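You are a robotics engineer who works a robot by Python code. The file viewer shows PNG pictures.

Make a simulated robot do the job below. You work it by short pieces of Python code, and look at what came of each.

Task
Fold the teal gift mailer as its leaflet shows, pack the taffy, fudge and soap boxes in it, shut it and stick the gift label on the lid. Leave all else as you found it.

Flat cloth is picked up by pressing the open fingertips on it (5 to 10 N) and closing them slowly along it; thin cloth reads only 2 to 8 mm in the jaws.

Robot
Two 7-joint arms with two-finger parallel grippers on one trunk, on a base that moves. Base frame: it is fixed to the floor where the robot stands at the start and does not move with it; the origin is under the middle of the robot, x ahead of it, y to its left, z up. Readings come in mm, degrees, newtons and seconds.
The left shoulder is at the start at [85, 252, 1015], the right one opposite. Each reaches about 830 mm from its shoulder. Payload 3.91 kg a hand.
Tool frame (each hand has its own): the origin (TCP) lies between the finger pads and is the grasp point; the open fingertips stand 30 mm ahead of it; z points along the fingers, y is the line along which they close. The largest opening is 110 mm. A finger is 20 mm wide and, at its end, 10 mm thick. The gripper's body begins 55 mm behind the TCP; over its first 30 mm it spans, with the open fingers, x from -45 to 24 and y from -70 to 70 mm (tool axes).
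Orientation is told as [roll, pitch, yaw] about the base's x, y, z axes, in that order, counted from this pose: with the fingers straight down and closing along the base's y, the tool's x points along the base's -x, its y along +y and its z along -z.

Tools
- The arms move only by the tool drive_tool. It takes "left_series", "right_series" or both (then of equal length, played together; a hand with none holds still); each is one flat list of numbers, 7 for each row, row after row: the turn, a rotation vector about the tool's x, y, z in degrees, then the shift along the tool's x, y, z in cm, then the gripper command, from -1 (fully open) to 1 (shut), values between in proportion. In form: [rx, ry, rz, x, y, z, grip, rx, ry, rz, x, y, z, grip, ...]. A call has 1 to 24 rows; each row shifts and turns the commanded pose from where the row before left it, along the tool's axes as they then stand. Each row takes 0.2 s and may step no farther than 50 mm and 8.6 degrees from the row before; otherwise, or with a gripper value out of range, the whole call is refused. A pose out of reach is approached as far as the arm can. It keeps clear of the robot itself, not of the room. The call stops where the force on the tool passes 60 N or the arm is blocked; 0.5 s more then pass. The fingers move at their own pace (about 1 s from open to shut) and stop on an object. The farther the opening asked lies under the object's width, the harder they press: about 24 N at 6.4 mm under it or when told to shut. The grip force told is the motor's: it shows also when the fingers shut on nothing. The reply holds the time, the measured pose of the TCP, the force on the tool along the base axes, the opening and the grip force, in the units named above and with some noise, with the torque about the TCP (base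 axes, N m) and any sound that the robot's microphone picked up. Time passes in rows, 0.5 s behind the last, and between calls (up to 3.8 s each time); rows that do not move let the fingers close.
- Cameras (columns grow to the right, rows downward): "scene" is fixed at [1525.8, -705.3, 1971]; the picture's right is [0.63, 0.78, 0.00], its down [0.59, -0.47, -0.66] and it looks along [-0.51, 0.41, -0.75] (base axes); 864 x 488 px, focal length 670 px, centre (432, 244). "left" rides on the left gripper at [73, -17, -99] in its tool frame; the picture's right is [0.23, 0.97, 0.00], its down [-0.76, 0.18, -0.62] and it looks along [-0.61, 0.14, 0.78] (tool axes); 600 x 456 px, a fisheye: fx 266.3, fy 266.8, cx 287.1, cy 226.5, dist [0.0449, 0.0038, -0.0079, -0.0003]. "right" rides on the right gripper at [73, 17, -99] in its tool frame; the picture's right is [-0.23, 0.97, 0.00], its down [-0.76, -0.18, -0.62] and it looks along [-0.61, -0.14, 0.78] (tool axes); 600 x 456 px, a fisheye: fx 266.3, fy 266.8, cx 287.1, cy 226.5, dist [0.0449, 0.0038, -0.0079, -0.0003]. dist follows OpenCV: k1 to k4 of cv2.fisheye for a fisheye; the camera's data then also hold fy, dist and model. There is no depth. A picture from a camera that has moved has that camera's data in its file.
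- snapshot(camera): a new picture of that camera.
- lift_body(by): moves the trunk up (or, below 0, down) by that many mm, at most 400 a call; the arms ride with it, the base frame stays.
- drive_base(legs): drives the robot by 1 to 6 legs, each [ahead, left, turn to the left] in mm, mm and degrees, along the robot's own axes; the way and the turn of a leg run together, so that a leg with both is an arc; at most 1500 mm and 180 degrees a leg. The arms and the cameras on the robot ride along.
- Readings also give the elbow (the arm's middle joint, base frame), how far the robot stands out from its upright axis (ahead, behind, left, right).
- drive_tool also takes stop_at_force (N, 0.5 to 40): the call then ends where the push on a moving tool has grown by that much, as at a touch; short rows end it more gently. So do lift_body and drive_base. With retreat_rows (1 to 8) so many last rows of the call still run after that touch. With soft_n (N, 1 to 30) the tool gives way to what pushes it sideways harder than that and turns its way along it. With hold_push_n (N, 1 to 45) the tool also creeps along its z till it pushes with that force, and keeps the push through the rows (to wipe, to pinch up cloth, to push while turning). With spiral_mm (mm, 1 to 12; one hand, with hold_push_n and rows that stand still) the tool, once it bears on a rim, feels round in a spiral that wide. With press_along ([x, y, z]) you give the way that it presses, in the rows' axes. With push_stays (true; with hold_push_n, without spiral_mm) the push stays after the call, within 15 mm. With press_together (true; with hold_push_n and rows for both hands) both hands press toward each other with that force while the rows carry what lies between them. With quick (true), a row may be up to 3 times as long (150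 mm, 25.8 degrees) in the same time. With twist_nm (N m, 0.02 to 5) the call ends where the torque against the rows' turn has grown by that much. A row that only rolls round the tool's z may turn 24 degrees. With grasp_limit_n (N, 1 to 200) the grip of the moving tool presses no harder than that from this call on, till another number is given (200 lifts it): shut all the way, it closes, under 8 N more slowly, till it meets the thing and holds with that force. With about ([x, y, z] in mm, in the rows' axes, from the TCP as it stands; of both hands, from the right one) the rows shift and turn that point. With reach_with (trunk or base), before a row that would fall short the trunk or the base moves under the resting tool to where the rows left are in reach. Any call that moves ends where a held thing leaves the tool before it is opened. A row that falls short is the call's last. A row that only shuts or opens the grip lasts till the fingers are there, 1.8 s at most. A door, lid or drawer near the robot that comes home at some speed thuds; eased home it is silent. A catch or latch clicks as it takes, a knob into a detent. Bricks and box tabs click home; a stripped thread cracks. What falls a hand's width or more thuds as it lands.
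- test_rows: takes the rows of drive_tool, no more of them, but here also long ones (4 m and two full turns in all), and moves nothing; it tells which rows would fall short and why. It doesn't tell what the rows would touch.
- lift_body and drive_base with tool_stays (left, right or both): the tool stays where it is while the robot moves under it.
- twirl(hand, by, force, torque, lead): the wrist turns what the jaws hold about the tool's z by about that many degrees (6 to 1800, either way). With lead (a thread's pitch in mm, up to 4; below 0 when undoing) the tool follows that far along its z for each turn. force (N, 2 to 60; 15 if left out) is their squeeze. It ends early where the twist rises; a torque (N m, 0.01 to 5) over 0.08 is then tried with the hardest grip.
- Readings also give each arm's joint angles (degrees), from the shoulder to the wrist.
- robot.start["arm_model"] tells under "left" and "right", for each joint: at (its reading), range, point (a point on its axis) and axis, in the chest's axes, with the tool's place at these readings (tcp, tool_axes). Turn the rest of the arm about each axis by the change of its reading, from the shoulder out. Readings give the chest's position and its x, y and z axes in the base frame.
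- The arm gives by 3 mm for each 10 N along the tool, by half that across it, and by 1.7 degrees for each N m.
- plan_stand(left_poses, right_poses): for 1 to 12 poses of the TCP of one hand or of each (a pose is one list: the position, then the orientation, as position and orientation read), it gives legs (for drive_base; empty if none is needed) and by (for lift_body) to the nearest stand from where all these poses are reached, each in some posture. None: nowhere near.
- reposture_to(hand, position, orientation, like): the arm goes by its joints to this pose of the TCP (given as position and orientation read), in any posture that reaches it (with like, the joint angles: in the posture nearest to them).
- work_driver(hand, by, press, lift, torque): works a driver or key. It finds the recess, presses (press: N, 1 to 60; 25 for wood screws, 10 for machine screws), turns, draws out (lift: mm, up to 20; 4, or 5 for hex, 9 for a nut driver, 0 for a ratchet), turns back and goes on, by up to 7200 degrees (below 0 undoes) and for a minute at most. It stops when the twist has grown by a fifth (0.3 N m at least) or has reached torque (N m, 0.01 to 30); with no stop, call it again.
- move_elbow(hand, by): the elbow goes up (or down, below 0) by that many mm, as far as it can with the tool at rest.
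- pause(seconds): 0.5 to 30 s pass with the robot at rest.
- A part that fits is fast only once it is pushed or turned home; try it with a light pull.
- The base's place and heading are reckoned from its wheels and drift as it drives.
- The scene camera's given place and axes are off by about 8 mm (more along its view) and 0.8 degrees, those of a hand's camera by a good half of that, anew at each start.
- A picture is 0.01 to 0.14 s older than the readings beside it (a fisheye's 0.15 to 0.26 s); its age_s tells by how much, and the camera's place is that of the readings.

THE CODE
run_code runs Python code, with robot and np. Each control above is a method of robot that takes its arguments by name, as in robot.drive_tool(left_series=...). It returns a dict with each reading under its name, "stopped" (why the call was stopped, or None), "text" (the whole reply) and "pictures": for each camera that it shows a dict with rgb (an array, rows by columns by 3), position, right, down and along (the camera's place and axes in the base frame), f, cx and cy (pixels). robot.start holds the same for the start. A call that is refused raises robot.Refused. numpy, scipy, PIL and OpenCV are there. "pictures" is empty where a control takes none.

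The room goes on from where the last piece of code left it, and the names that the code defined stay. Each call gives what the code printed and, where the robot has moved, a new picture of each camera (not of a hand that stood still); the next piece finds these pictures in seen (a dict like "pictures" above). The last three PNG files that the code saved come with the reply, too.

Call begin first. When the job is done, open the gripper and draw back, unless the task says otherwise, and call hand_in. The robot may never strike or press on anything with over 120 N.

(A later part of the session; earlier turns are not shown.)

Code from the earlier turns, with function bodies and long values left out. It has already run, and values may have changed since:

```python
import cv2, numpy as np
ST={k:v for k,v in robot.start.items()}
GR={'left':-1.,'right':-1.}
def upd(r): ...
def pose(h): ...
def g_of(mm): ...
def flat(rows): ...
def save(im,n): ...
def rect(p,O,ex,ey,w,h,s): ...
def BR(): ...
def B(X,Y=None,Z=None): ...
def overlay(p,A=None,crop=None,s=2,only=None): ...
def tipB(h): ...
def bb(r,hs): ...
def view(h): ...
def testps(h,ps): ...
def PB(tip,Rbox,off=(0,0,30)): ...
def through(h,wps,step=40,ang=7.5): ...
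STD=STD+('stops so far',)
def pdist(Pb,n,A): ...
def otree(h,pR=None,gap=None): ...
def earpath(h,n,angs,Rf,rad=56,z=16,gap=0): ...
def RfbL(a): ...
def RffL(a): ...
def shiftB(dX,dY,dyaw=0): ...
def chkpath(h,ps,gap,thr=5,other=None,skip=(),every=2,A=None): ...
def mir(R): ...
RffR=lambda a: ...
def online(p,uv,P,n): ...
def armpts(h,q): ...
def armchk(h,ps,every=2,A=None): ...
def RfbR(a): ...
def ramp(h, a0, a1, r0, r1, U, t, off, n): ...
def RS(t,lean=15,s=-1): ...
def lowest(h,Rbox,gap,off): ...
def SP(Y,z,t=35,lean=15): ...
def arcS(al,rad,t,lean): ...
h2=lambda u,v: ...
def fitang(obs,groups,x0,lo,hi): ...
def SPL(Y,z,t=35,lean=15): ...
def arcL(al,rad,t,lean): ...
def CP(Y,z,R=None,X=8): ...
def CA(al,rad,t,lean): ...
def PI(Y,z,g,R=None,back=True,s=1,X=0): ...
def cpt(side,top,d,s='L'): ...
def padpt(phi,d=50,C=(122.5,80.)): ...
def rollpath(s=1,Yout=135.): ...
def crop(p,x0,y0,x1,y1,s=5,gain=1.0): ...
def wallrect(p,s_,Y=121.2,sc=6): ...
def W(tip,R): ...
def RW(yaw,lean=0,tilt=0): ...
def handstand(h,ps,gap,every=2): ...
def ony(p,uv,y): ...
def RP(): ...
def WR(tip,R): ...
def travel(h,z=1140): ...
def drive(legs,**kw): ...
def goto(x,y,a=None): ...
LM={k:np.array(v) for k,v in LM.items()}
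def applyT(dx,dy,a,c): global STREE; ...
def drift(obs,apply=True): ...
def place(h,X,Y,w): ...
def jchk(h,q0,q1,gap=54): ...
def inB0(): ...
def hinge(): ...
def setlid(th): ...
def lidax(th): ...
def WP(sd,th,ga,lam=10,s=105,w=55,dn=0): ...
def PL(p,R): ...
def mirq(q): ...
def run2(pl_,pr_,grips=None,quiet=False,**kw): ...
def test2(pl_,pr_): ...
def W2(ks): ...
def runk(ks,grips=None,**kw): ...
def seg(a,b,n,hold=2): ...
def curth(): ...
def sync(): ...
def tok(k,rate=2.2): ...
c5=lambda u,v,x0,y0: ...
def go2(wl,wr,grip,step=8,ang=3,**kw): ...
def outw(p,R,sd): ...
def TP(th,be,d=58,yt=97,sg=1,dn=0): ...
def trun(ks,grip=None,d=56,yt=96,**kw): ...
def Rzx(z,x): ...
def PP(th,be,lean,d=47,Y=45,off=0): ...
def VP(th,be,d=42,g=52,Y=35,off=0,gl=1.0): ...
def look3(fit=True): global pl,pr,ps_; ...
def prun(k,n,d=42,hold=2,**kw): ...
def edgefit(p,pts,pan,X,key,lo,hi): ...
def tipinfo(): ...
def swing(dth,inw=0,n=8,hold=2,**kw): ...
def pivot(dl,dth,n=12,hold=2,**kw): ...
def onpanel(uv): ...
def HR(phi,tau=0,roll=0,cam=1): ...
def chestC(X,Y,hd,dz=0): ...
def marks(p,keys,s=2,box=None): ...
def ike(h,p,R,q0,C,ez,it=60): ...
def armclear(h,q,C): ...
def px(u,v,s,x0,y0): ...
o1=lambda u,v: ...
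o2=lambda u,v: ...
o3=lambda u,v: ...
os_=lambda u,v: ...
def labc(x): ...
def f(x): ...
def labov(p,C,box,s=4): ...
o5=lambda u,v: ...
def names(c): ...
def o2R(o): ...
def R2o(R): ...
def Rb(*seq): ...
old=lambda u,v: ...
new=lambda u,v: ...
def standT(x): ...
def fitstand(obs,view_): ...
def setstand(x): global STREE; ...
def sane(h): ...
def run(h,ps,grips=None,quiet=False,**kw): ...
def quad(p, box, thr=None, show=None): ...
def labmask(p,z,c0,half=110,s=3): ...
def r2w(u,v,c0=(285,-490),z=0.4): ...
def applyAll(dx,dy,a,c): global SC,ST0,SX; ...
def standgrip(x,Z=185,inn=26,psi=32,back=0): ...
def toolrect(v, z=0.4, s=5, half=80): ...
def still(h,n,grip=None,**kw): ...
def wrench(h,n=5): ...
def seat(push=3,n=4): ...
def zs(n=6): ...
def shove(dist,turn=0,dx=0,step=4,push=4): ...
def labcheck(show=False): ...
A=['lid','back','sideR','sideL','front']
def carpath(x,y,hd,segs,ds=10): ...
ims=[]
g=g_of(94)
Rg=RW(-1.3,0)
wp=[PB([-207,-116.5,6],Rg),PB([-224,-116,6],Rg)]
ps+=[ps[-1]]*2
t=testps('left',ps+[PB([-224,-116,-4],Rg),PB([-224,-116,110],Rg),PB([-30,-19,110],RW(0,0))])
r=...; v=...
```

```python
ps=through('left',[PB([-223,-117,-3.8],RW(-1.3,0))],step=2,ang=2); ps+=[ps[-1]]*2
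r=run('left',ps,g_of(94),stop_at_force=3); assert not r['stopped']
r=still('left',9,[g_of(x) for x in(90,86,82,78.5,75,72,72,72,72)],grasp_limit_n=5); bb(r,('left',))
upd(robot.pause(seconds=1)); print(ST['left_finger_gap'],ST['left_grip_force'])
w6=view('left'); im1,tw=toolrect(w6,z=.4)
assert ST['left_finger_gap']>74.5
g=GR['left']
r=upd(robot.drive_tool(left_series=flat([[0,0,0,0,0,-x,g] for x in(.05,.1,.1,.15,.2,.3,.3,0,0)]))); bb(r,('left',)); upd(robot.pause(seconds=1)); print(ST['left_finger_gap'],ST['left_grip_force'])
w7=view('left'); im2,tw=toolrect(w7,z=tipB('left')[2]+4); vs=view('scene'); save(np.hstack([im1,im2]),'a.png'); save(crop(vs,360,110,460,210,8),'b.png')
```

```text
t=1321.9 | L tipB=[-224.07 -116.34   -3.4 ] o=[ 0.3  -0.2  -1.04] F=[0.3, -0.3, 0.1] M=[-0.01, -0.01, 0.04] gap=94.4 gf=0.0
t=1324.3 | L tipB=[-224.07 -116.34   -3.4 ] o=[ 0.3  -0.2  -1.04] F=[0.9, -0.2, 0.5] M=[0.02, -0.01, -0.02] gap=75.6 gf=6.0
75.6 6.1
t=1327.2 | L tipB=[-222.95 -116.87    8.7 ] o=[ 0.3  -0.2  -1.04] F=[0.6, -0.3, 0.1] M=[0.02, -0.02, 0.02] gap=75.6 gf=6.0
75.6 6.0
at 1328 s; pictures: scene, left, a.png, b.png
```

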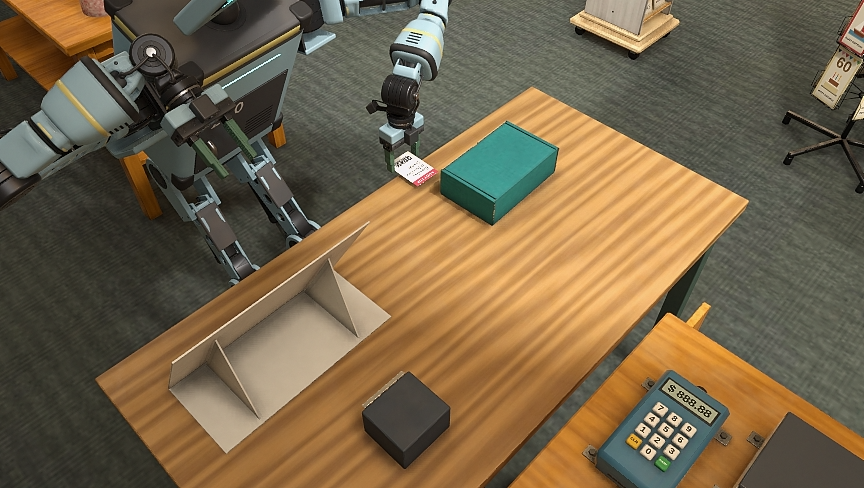

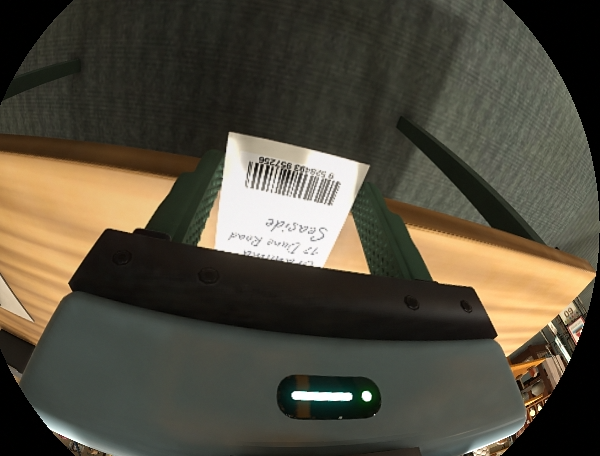

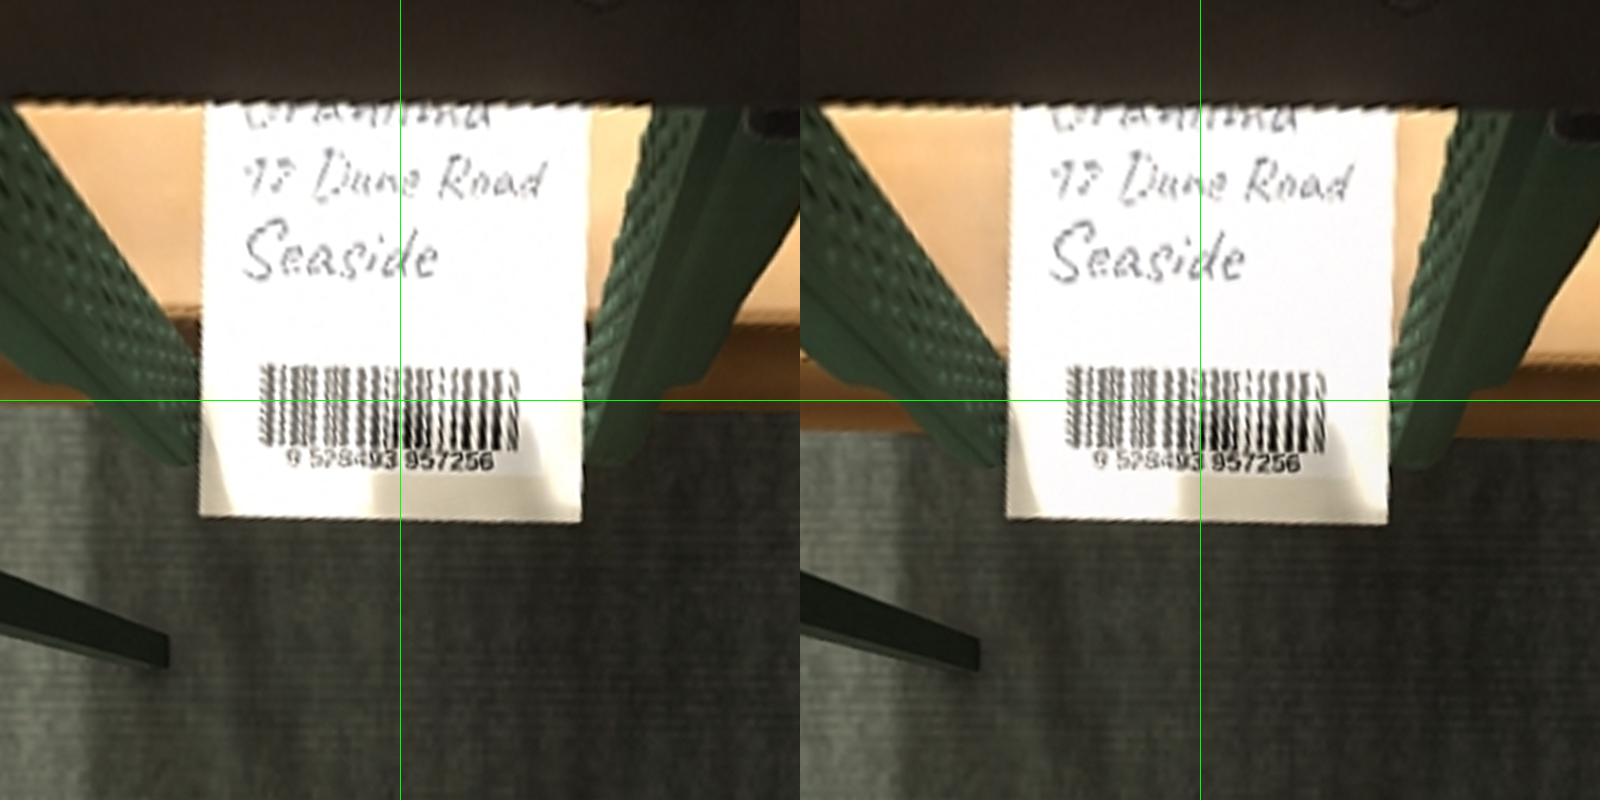

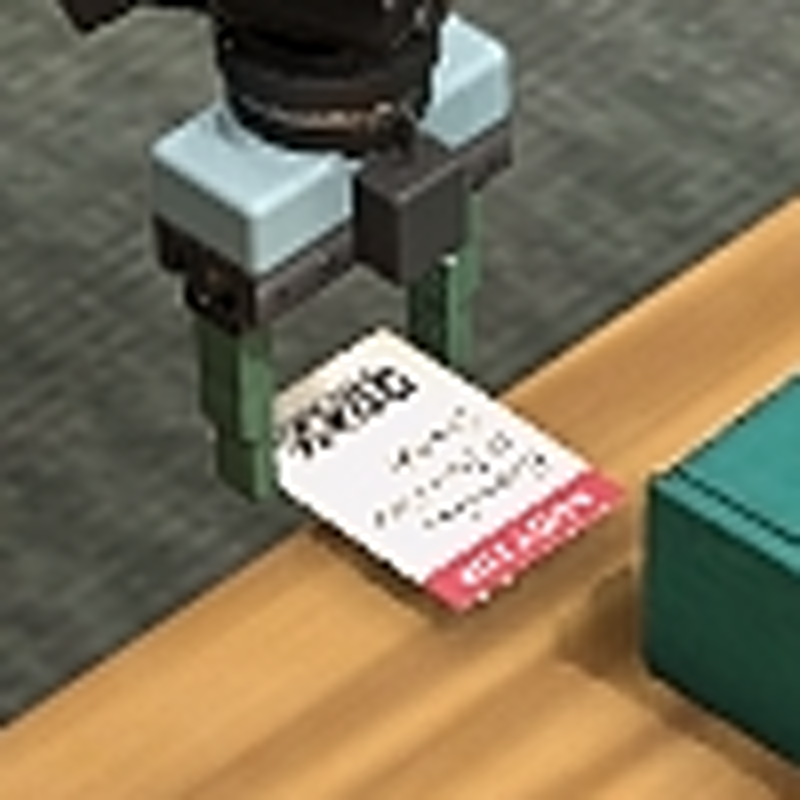

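```python
Rg=RW(-1.0,0)
ps=through('left',[PB([-205,-117,20],Rg),PB([-198,-115,112],Rg),PB([-120,-60,115],RW(0,0)),PB([-31,-19,110],RW(0,0))],step=14,ang=3); ps+=[ps[-1]]*2
t=testps('left',ps); print(t,armchk('left',ps))
assert 'every row' in t
r=run('left',ps,GR['left']); upd(robot.pause(seconds=.7)); print(ST['left_finger_gap'],ST['left_grip_force'],ST['left_joint angles'])
pl=view('left'); vs=view('scene')
save(overlay(pl,s=2,only=A),'a.png'); save(crop(vs,420,70,600,240,5),'b.png')
print(tipB('right'),R2o(BR().T@pose('right')[1]))
```

```text
every row is in reach {'stand': 366, 'table': 174, 'box': 143, 'margin': 14}
t=1333.9 | L tipB=[-31.08 -18.5  110.  ] o=[-0.1  -0.1  -0.04] F=[0.2, -0.3, -0.1] M=[0.02, 0.0, 0.06] gap=75.6 gf=6.0
75.6 5.9 [130.7, 50.1, -112.2, 87.4, 99.5, -79.1, 30.1]
[ -98.02 -625.1   400.68] [  0.5  -48.4    3.96]
at 1335 s; pictures: scene, left, a.png, b.png
```

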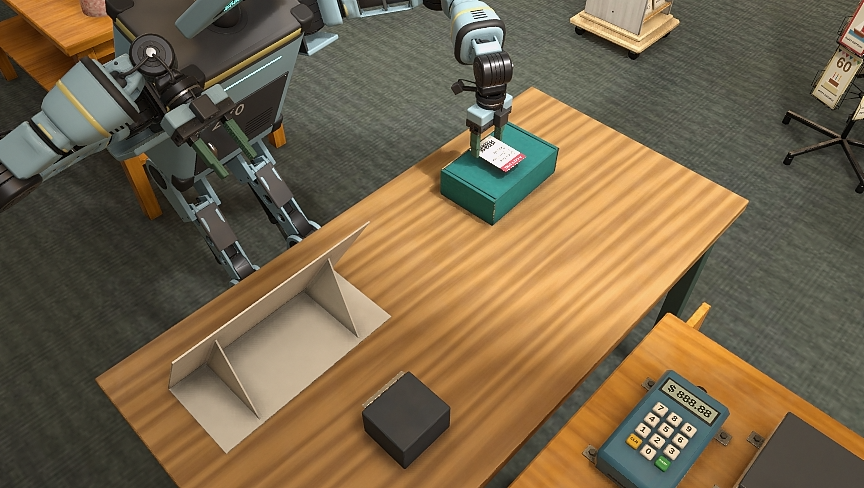

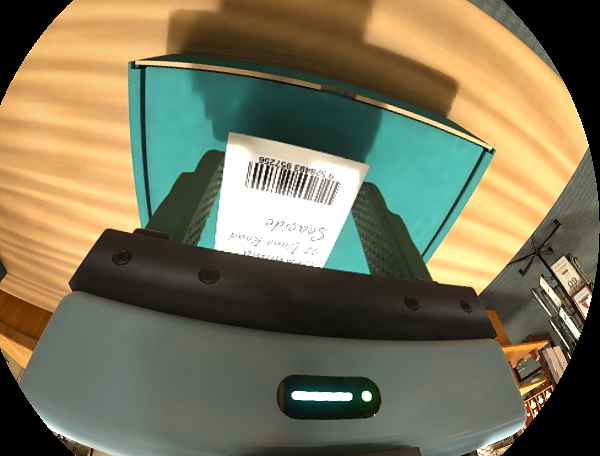

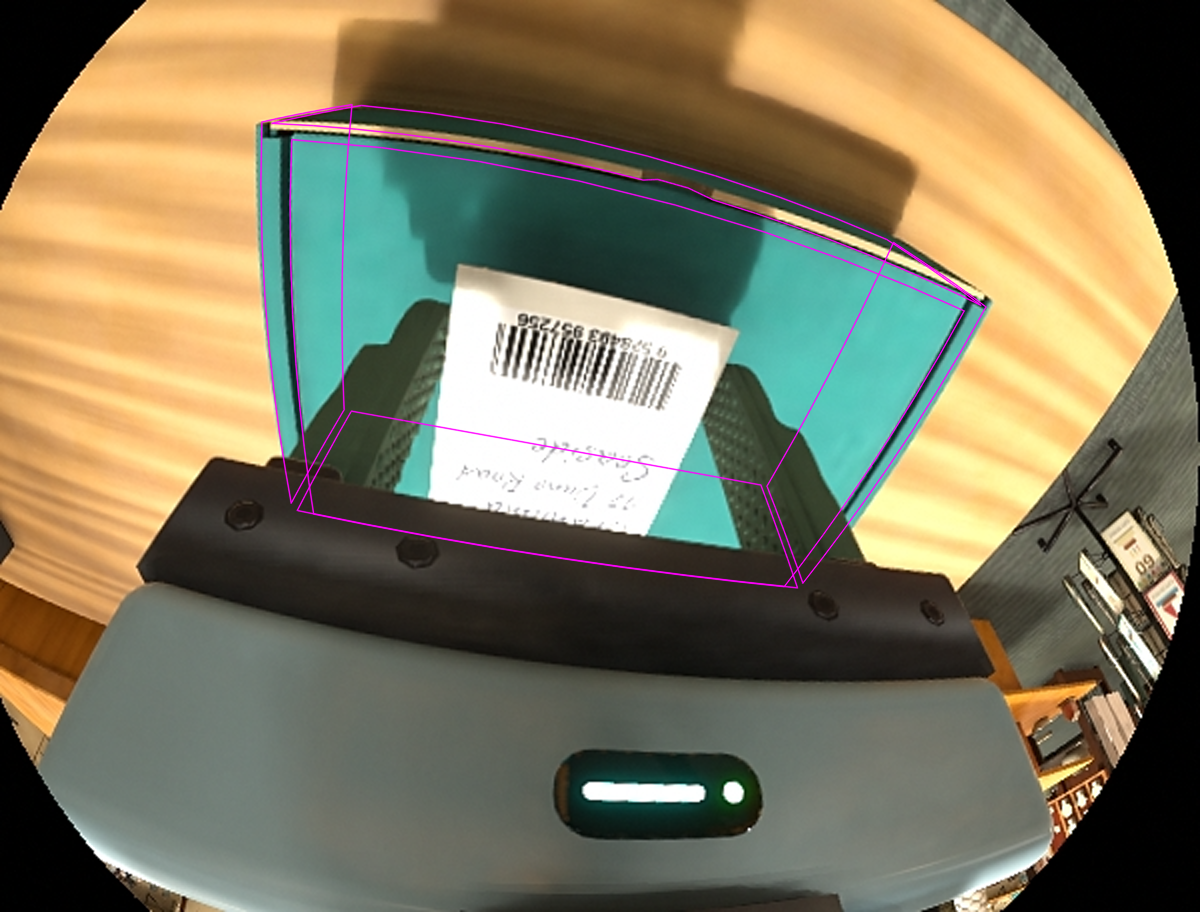

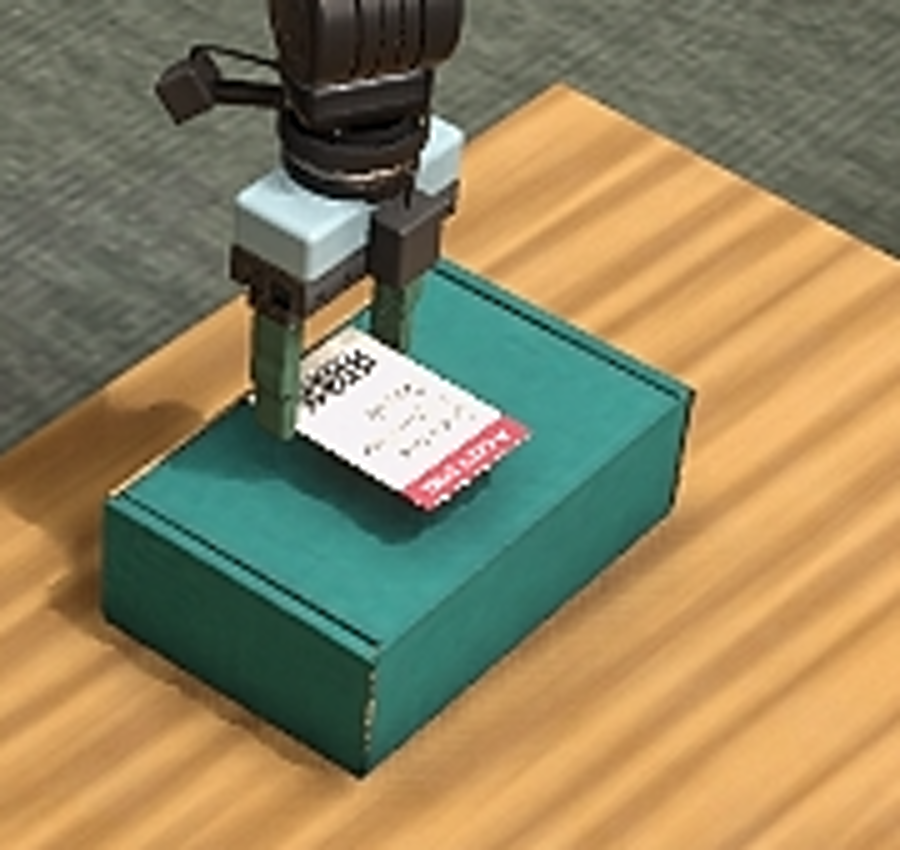

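```python
ps=through('right',[PB([-130,-760,300],RW(0,25)),PB([-140,-800,170],RW(0,8))],step=25,ang=5); ps+=[ps[-1]]*2
t=testps('right',ps); hs=handstand('right',ps,52,1); ac=armchk('right',ps); print(t,hs,ac)
if 'every row' in t and hs>70 and ac['stand']>70:
    r=run('right',ps,g_of(100)); upd(robot.pause(seconds=.7)); vr=view('right')
    ex_=LM['sTR']-LM['sTL']; Wd=np.linalg.norm(ex_); ex_/=Wd; ey_=LM['sBL']-LM['sTL']; Hd=np.linalg.norm(ey_); ey_/=Hd
    save(rect(vr,LM['sTL']-ex_*10-ey_*10,ex_,ey_,Wd+20,Hd+20,4),'a.png')
print(ST['left_finger_gap'],ST['left_grip_force'],tipB('left'))
```

```text
every row is in reach 109 {'stand': 192, 'table': 270, 'box': 662, 'margin': 9}
t=1337.7 | R tipB=[-139.89 -800.17  170.09] o=[-0.2  -8.    0.16] F=[-0.1, -0.5, -0.3] M=[-0.01, 0.02, -0.01] gap=100.2 gf=0.2
75.6 6.1 [-31.18 -18.48 110.1 ]
at 1338 s; pictures: scene, right, a.png
```

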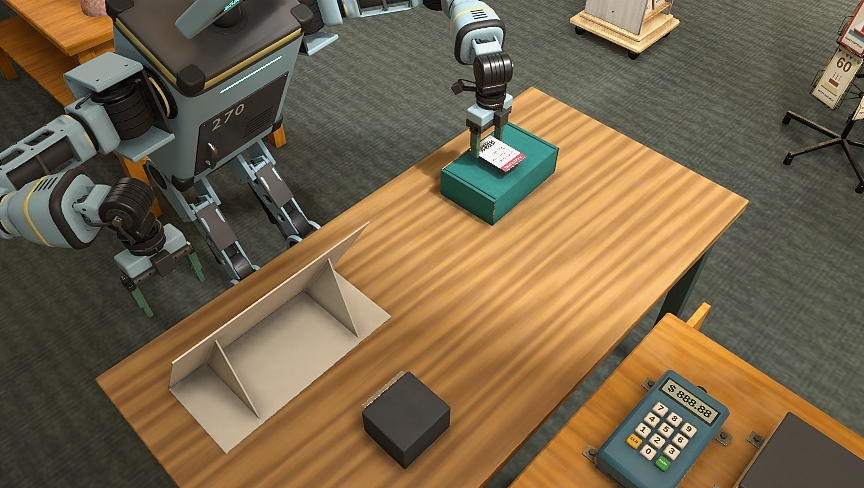

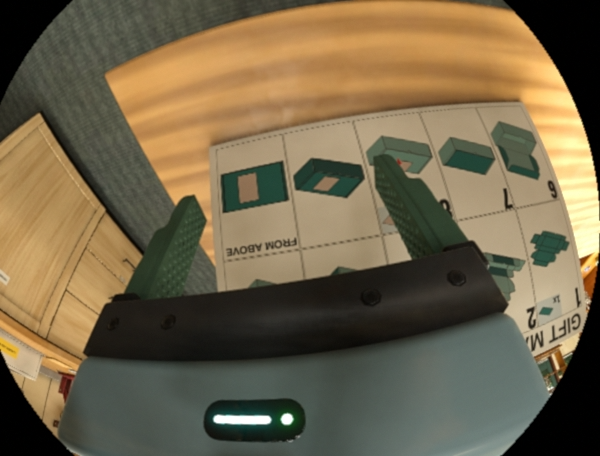

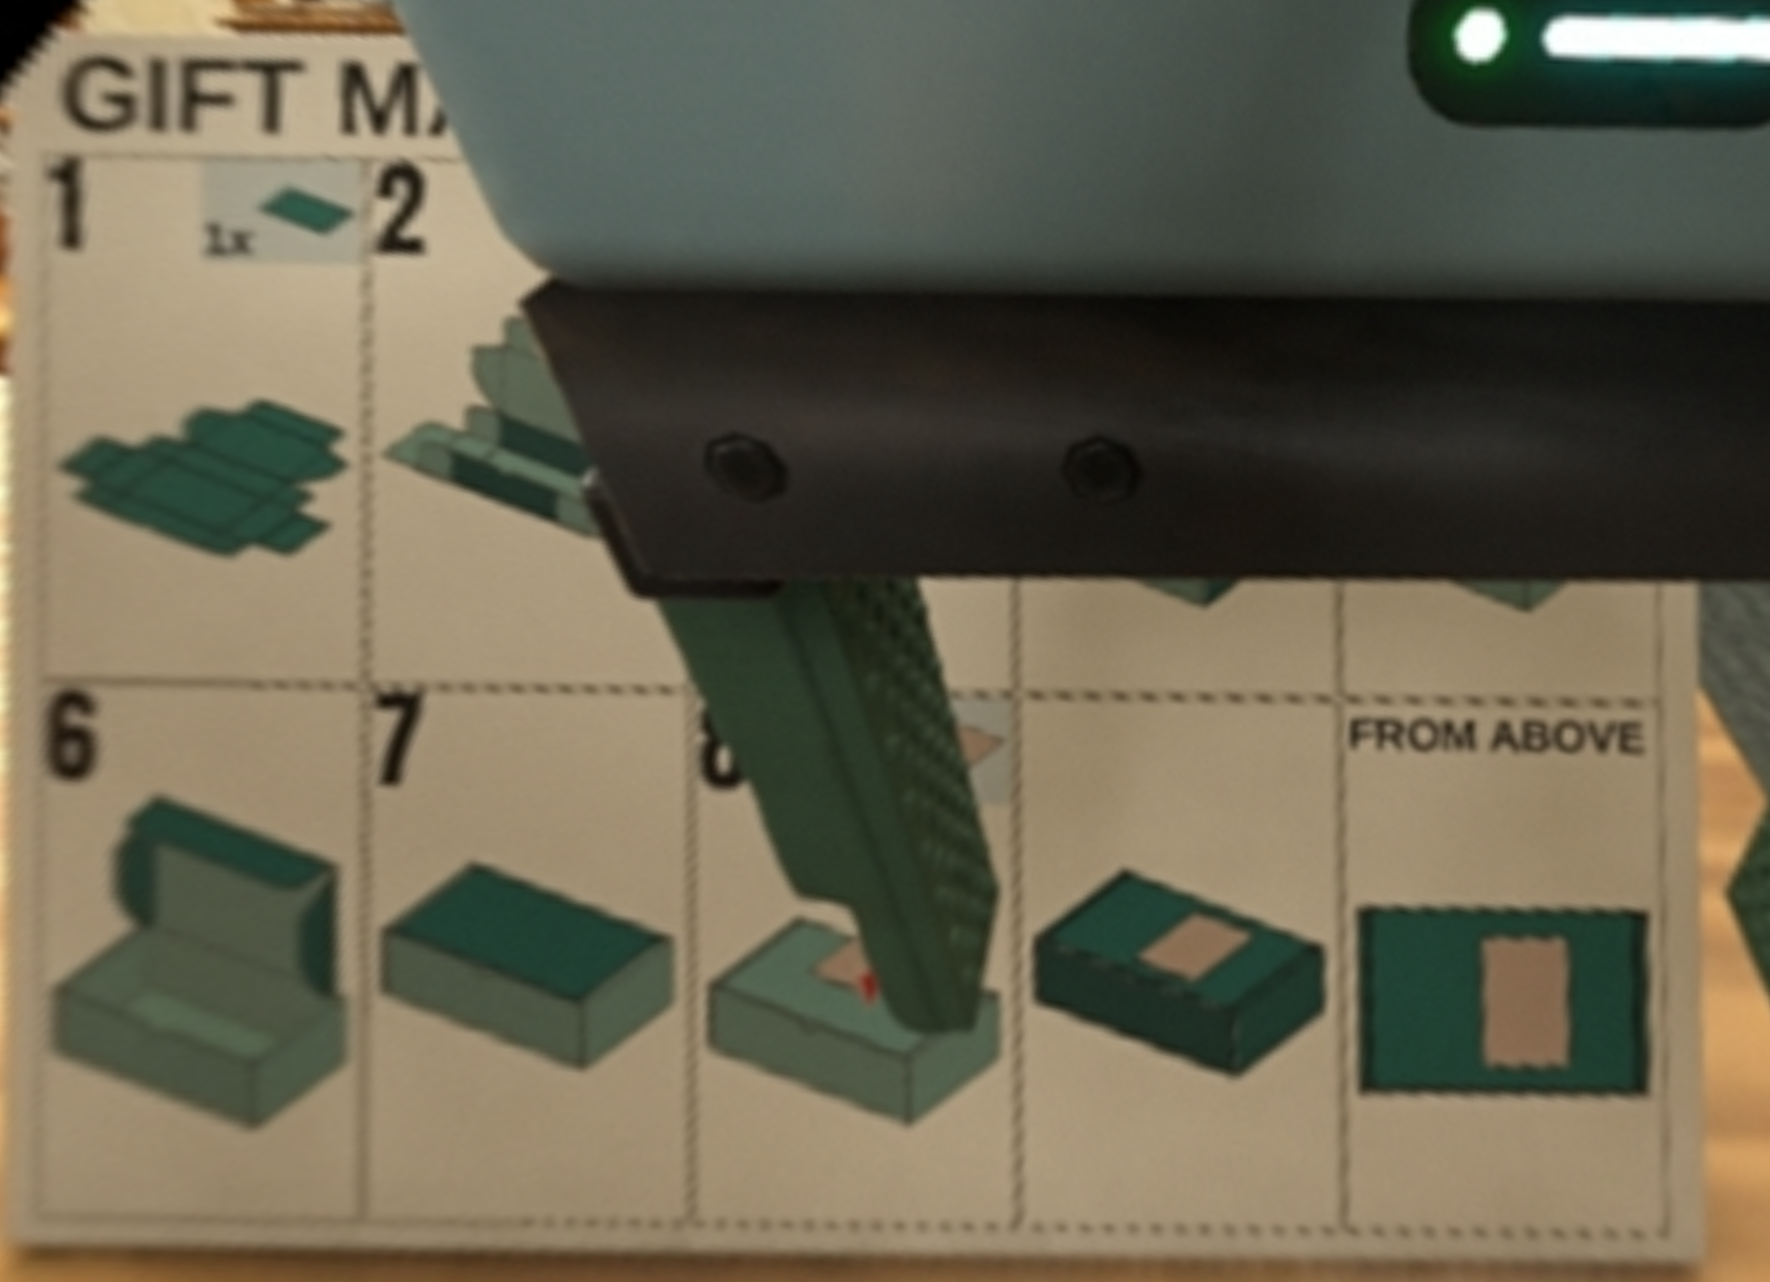

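```python
ps=through('right',[PB([-150,-740,330],RW(0,30))],step=25,ang=5); print(testps('right',ps),handstand('right',ps,100,1)); r=run('right',ps,g_of(100))
upd(robot.pause(seconds=.5)); pl=view('left')
def boxtop(v,z,s=4):
    im=rect(v,B([110,150,z]),-BR()[:,1],-BR()[:,0],300,220,s)
    for Y in(-132,-117.7,0,117.7,132): u=int(round((150-Y)*s)); cv2.line(im,(u,0),(u,220*s),(255,0,255),1)
    for X in(-83.5,83.5): u=int(round((110-X)*s)); cv2.line(im,(0,u),(300*s,u),(255,0,255),1)
    return im
save(boxtop(pl,82),'a.png'); save(boxtop(pl,tipB('left')[2]+3.8),'b.png'); print(tipB('left'))
```

```text
every row is in reach 122
t=1340.3 | R tipB=[-148.26 -740.77  330.92] o=[ -0.   -30.    -0.24] F=[-0.1, 0.4, -0.6] M=[-0.01, 0.01, 0.01] gap=100.2 gf=0.1
[-31.16 -18.38 110.2 ]
at 1341 s; pictures: scene, right, a.png, b.png
```

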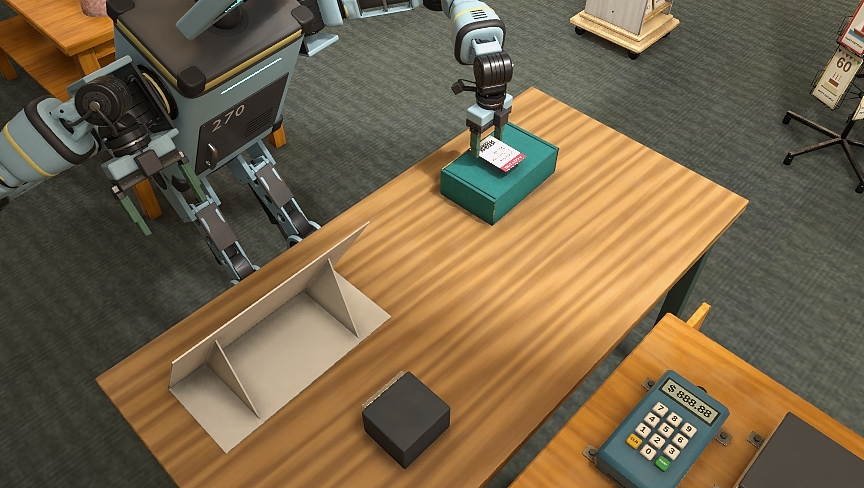

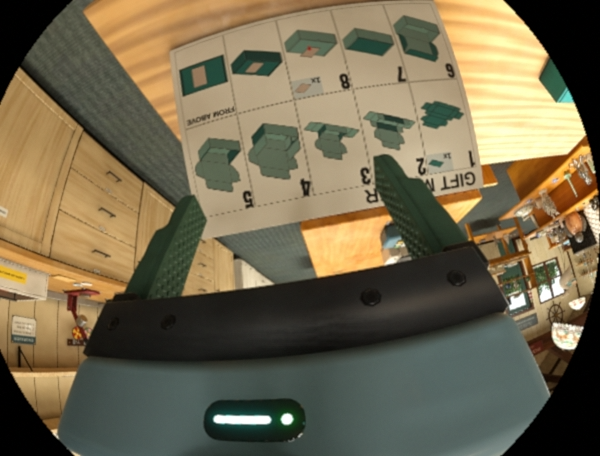

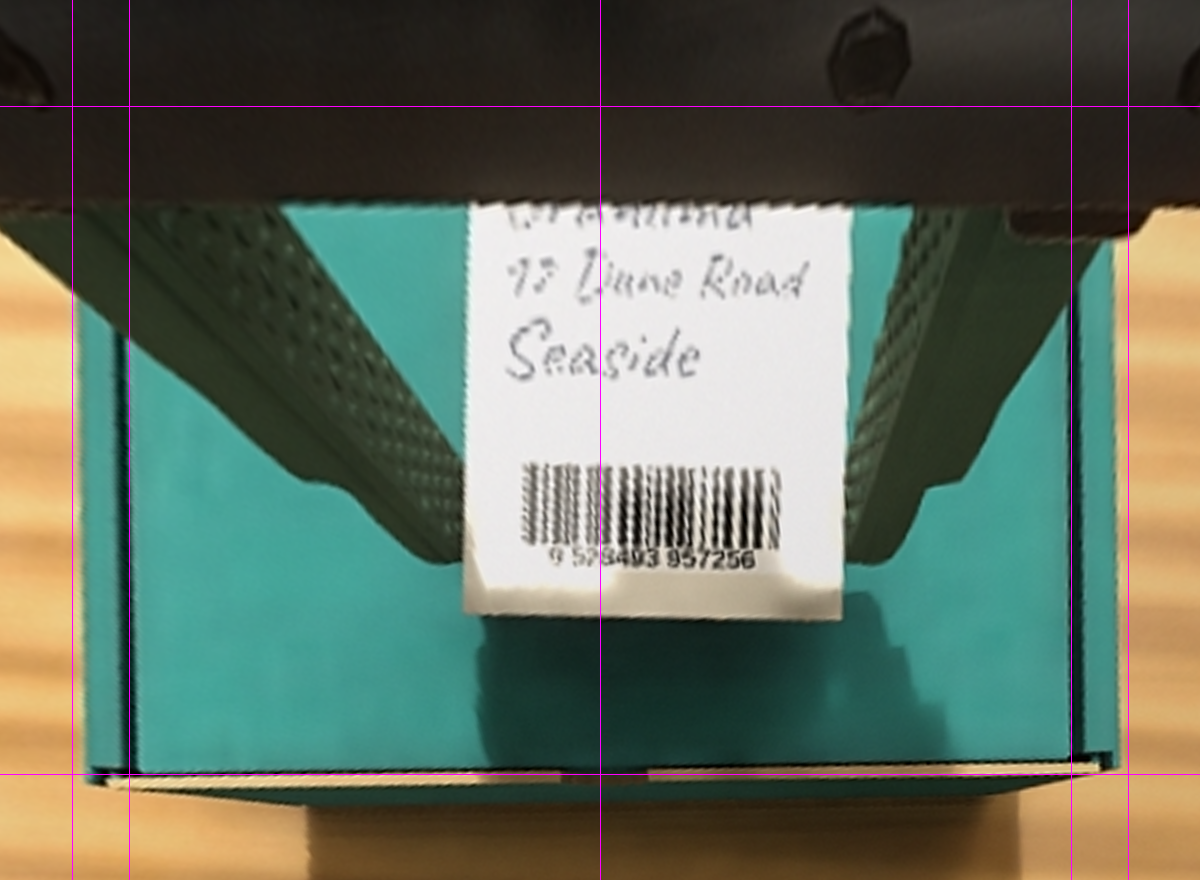

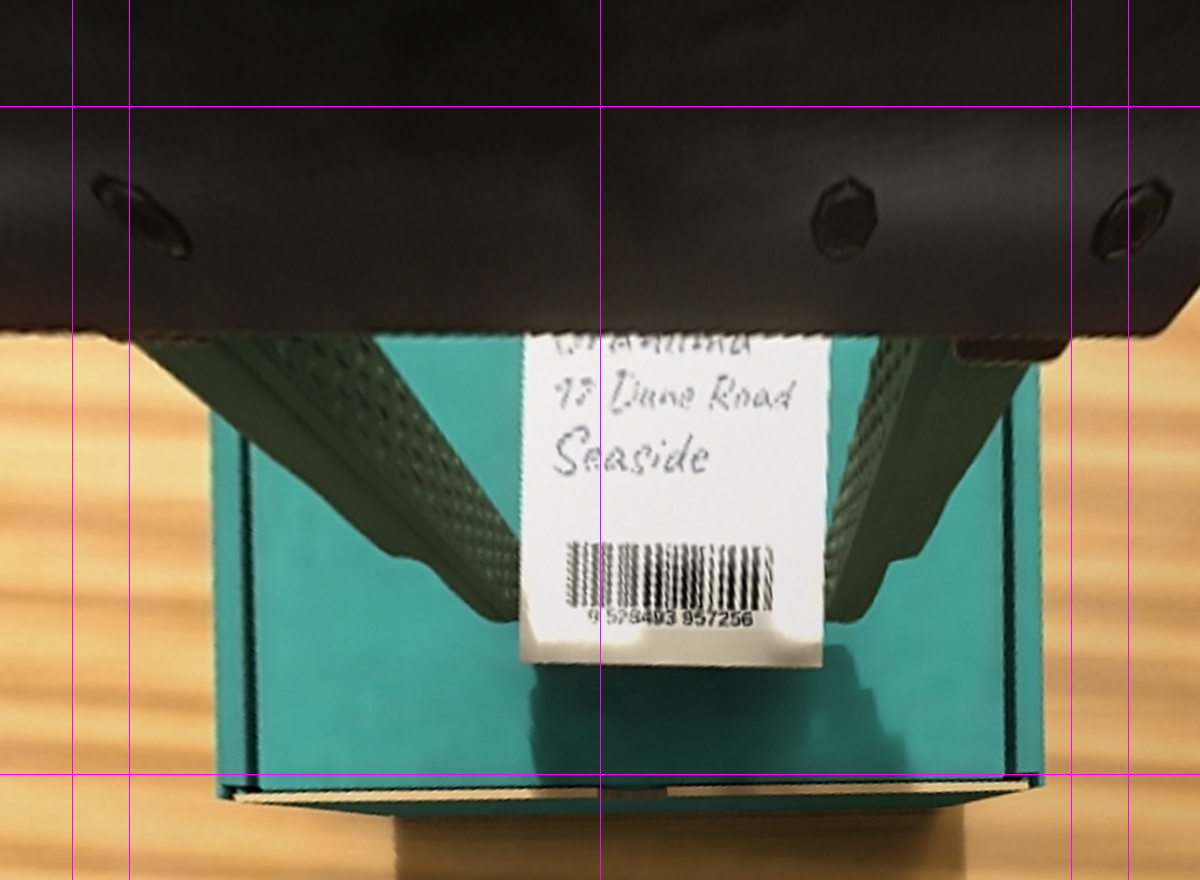

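```python
Rg=RW(1.7,0)
ps=through('left',[PB([-32.9,-20.4,92],Rg)],step=5,ang=1); ps+=[ps[-1]]*2
r=run('left',ps,GR['left'])
r=run('left',through('left',[PB([-32.9,-20.4,77],Rg)],step=1.2,ang=1),GR['left'],stop_at_force=2)
upd(robot.pause(seconds=.7)); print(ST['left_finger_gap'],ST['left_grip_force'],ST['left_mean force'],tipB('left'))
pl=view('left'); save(boxtop(pl,82),'a.png'); save(boxtop(pl,tipB('left')[2]+3.8),'b.png')
```

```text
t=1342.0 | L tipB=[-33.11 -20.22  91.  ] o=[0.   0.2  1.76] F=[0.8, 0.4, -0.7] M=[0.01, 0.07, 0.01] gap=75.6 gf=6.0
t=1344.8 | L tipB=[-32.69 -20.39  80.3 ] o=[0.   0.1  1.66] F=[-0.1, -0.6, -0.3] M=[0.01, 0.0, 0.0] gap=75.6 gf=5.2
   >> stopped in row 11 (left hand): touch
75.6 6.1 [-0.11, 0.28, -0.22] [-32.49 -20.43  80.5 ]
at 1346 s; pictures: scene, left, a.png, b.png
```

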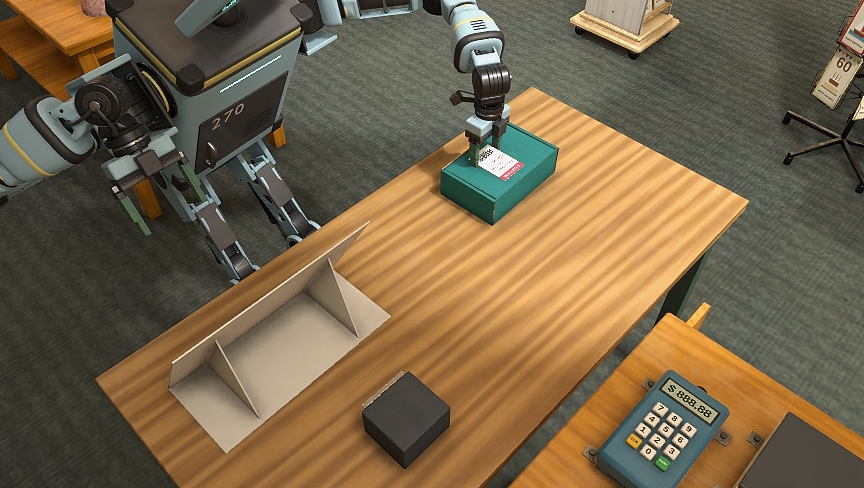

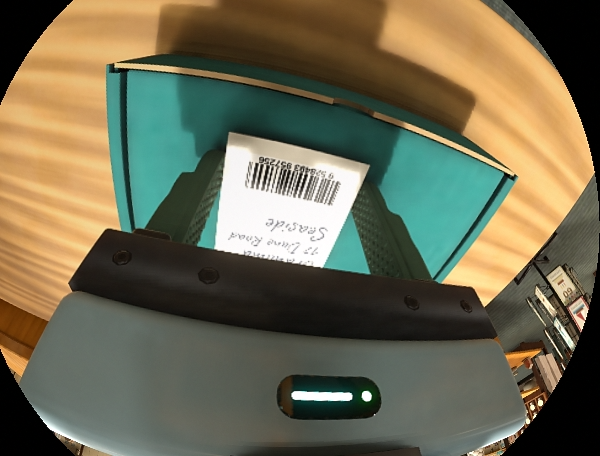

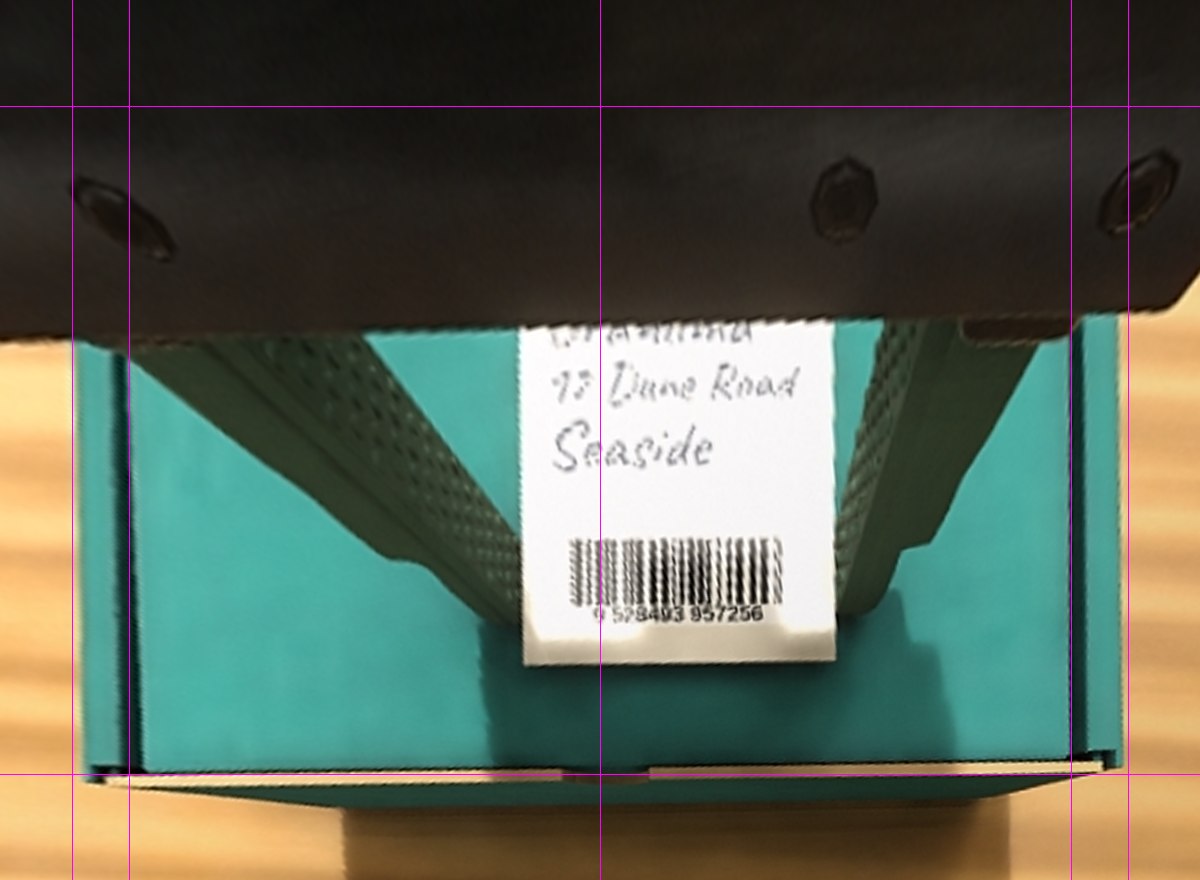

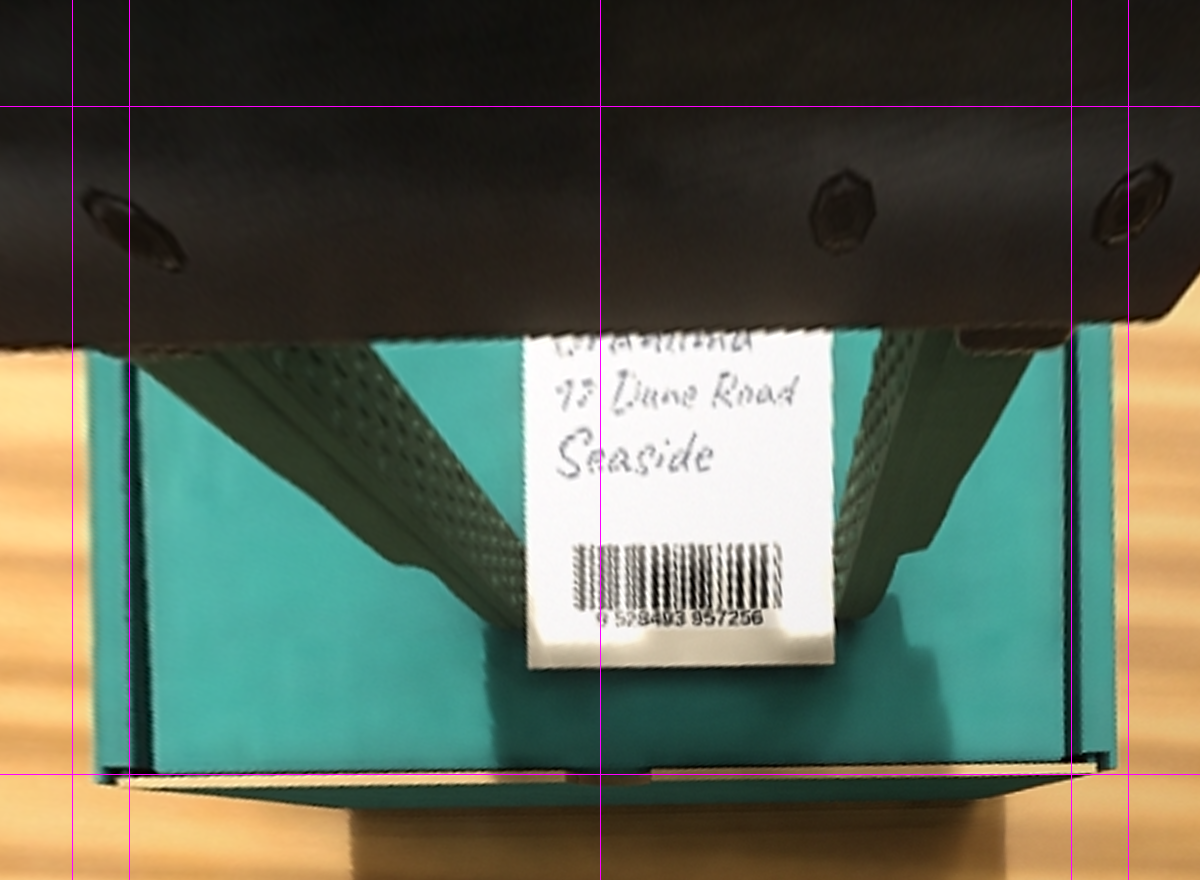

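```python
r=still('left',6,[g_of(x) for x in(79,83,87,90,90,90)]); bb(r,('left',))
r=run('left',through('left',[PB([-32.9,-20.4,92],Rg),PB([-10,-20,135],Rg)],step=8,ang=1),g_of(90))
upd(robot.pause(seconds=.7)); pl=view('left'); save(boxtop(pl,81),'a.png')
```

```text
t=1347.2 | L tipB=[-32.51 -20.53  80.5 ] o=[0.   0.1  1.66] F=[0.4, -0.5, -0.2] M=[0.03, 0.02, -0.02] gap=90.4 gf=0.1
t=1349.4 | L tipB=[-10.22 -18.56 134.  ] o=[0.   0.1  1.66] F=[0.3, -0.3, -0.2] M=[-0.02, 0.01, -0.01] gap=90.4 gf=0.0
at 1350 s; pictures: scene, left, a.png
```

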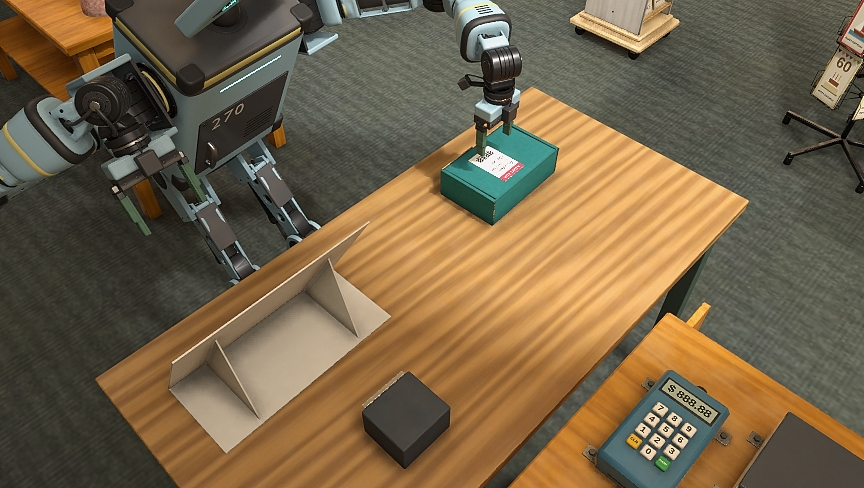

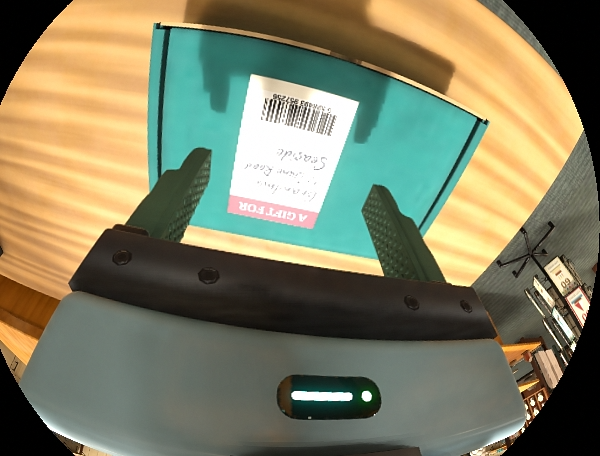

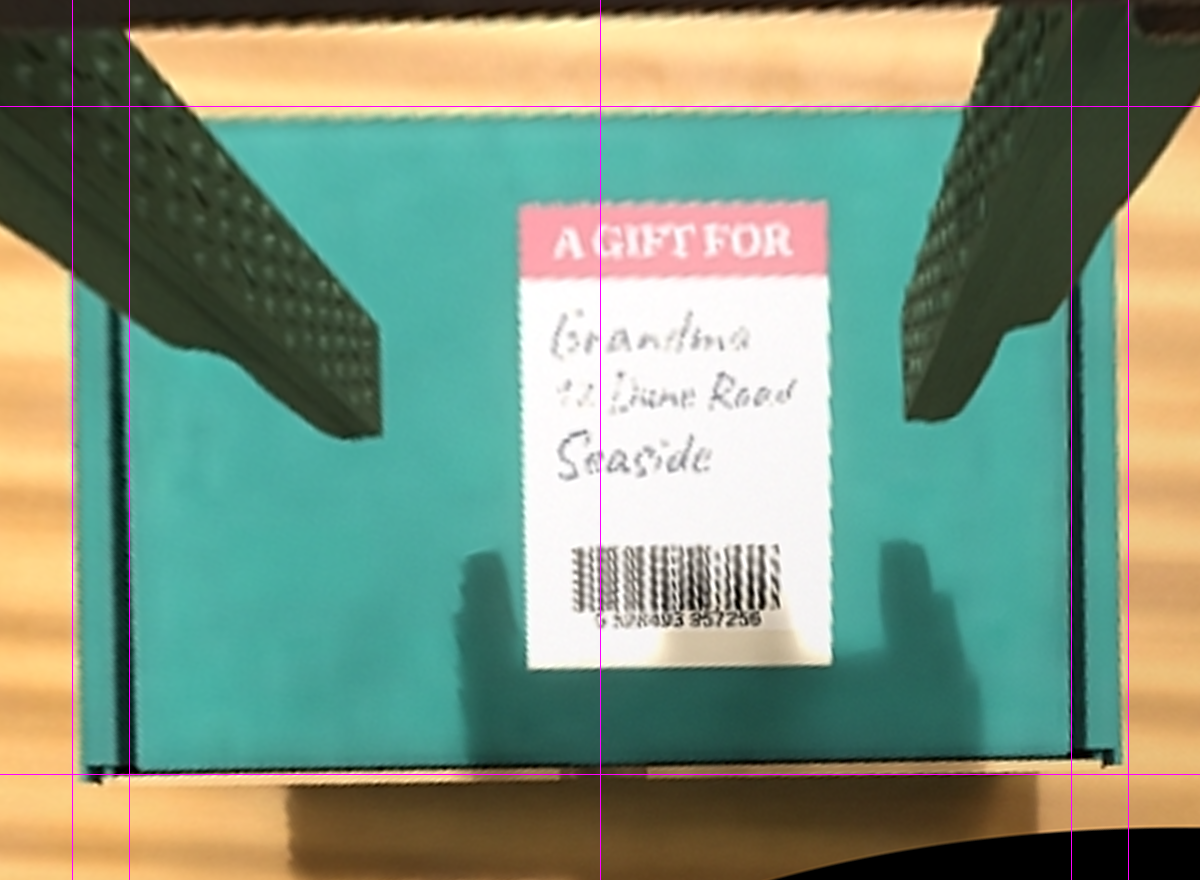

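```python
r=run('left',through('left',[PB([0,-19.5,95],Rg)],step=10,ang=1)+[PB([0,-19.5,95],Rg)]*3,g_of(0.5),grasp_limit_n=200)
r=run('left',through('left',[PB([0,-19.5,76],Rg)],step=1.5,ang=1),g_of(0.5),stop_at_force=2)
for F_ in(4,8):
    r=still('left',8,hold_push_n=F_); print(F_,tipB('left'),r.get('left_mean force'),r['left_contact_force'],[l for l in r['text'].split('\n') if not l.startswith(STD)])
r=upd(robot.pause(seconds=1.5)); print(tipB('left'),r['left_mean force'],[l for l in r['text'].split('\n') if not l.startswith(STD)])
vs=view('scene'); save(crop(vs,420,70,600,240,5),'b.png')
```

```text
t=1351.8 | L tipB=[ -0.46 -21.04  95.7 ] o=[ 0.   -0.2   1.66] F=[-0.4, 0.2, 0.9] M=[0.0, 0.01, 0.01] gap=0.0 gf=18.0
t=1354.8 | L tipB=[  0.01 -20.72  81.3 ] o=[ 0.   -0.2   1.66] F=[-0.5, 0.4, 0.0] M=[0.02, -0.02, 0.03] gap=0.0 gf=17.9
   >> stopped in row 13 (left hand): touch
4 [  0.72 -19.94  79.5 ] [-0.8, 0.05, 3.24] [-2.3, -0.6, 3.3] []
8 [  0.83 -19.88  79.4 ] [-1.73, 0.68, 7.37] [-2.0, 0.3, 7.1] []
[  0.83 -19.88  79.4 ] [-2.04, 0.24, 7.1] []
at 1360 s; pictures: scene, left, b.png
```

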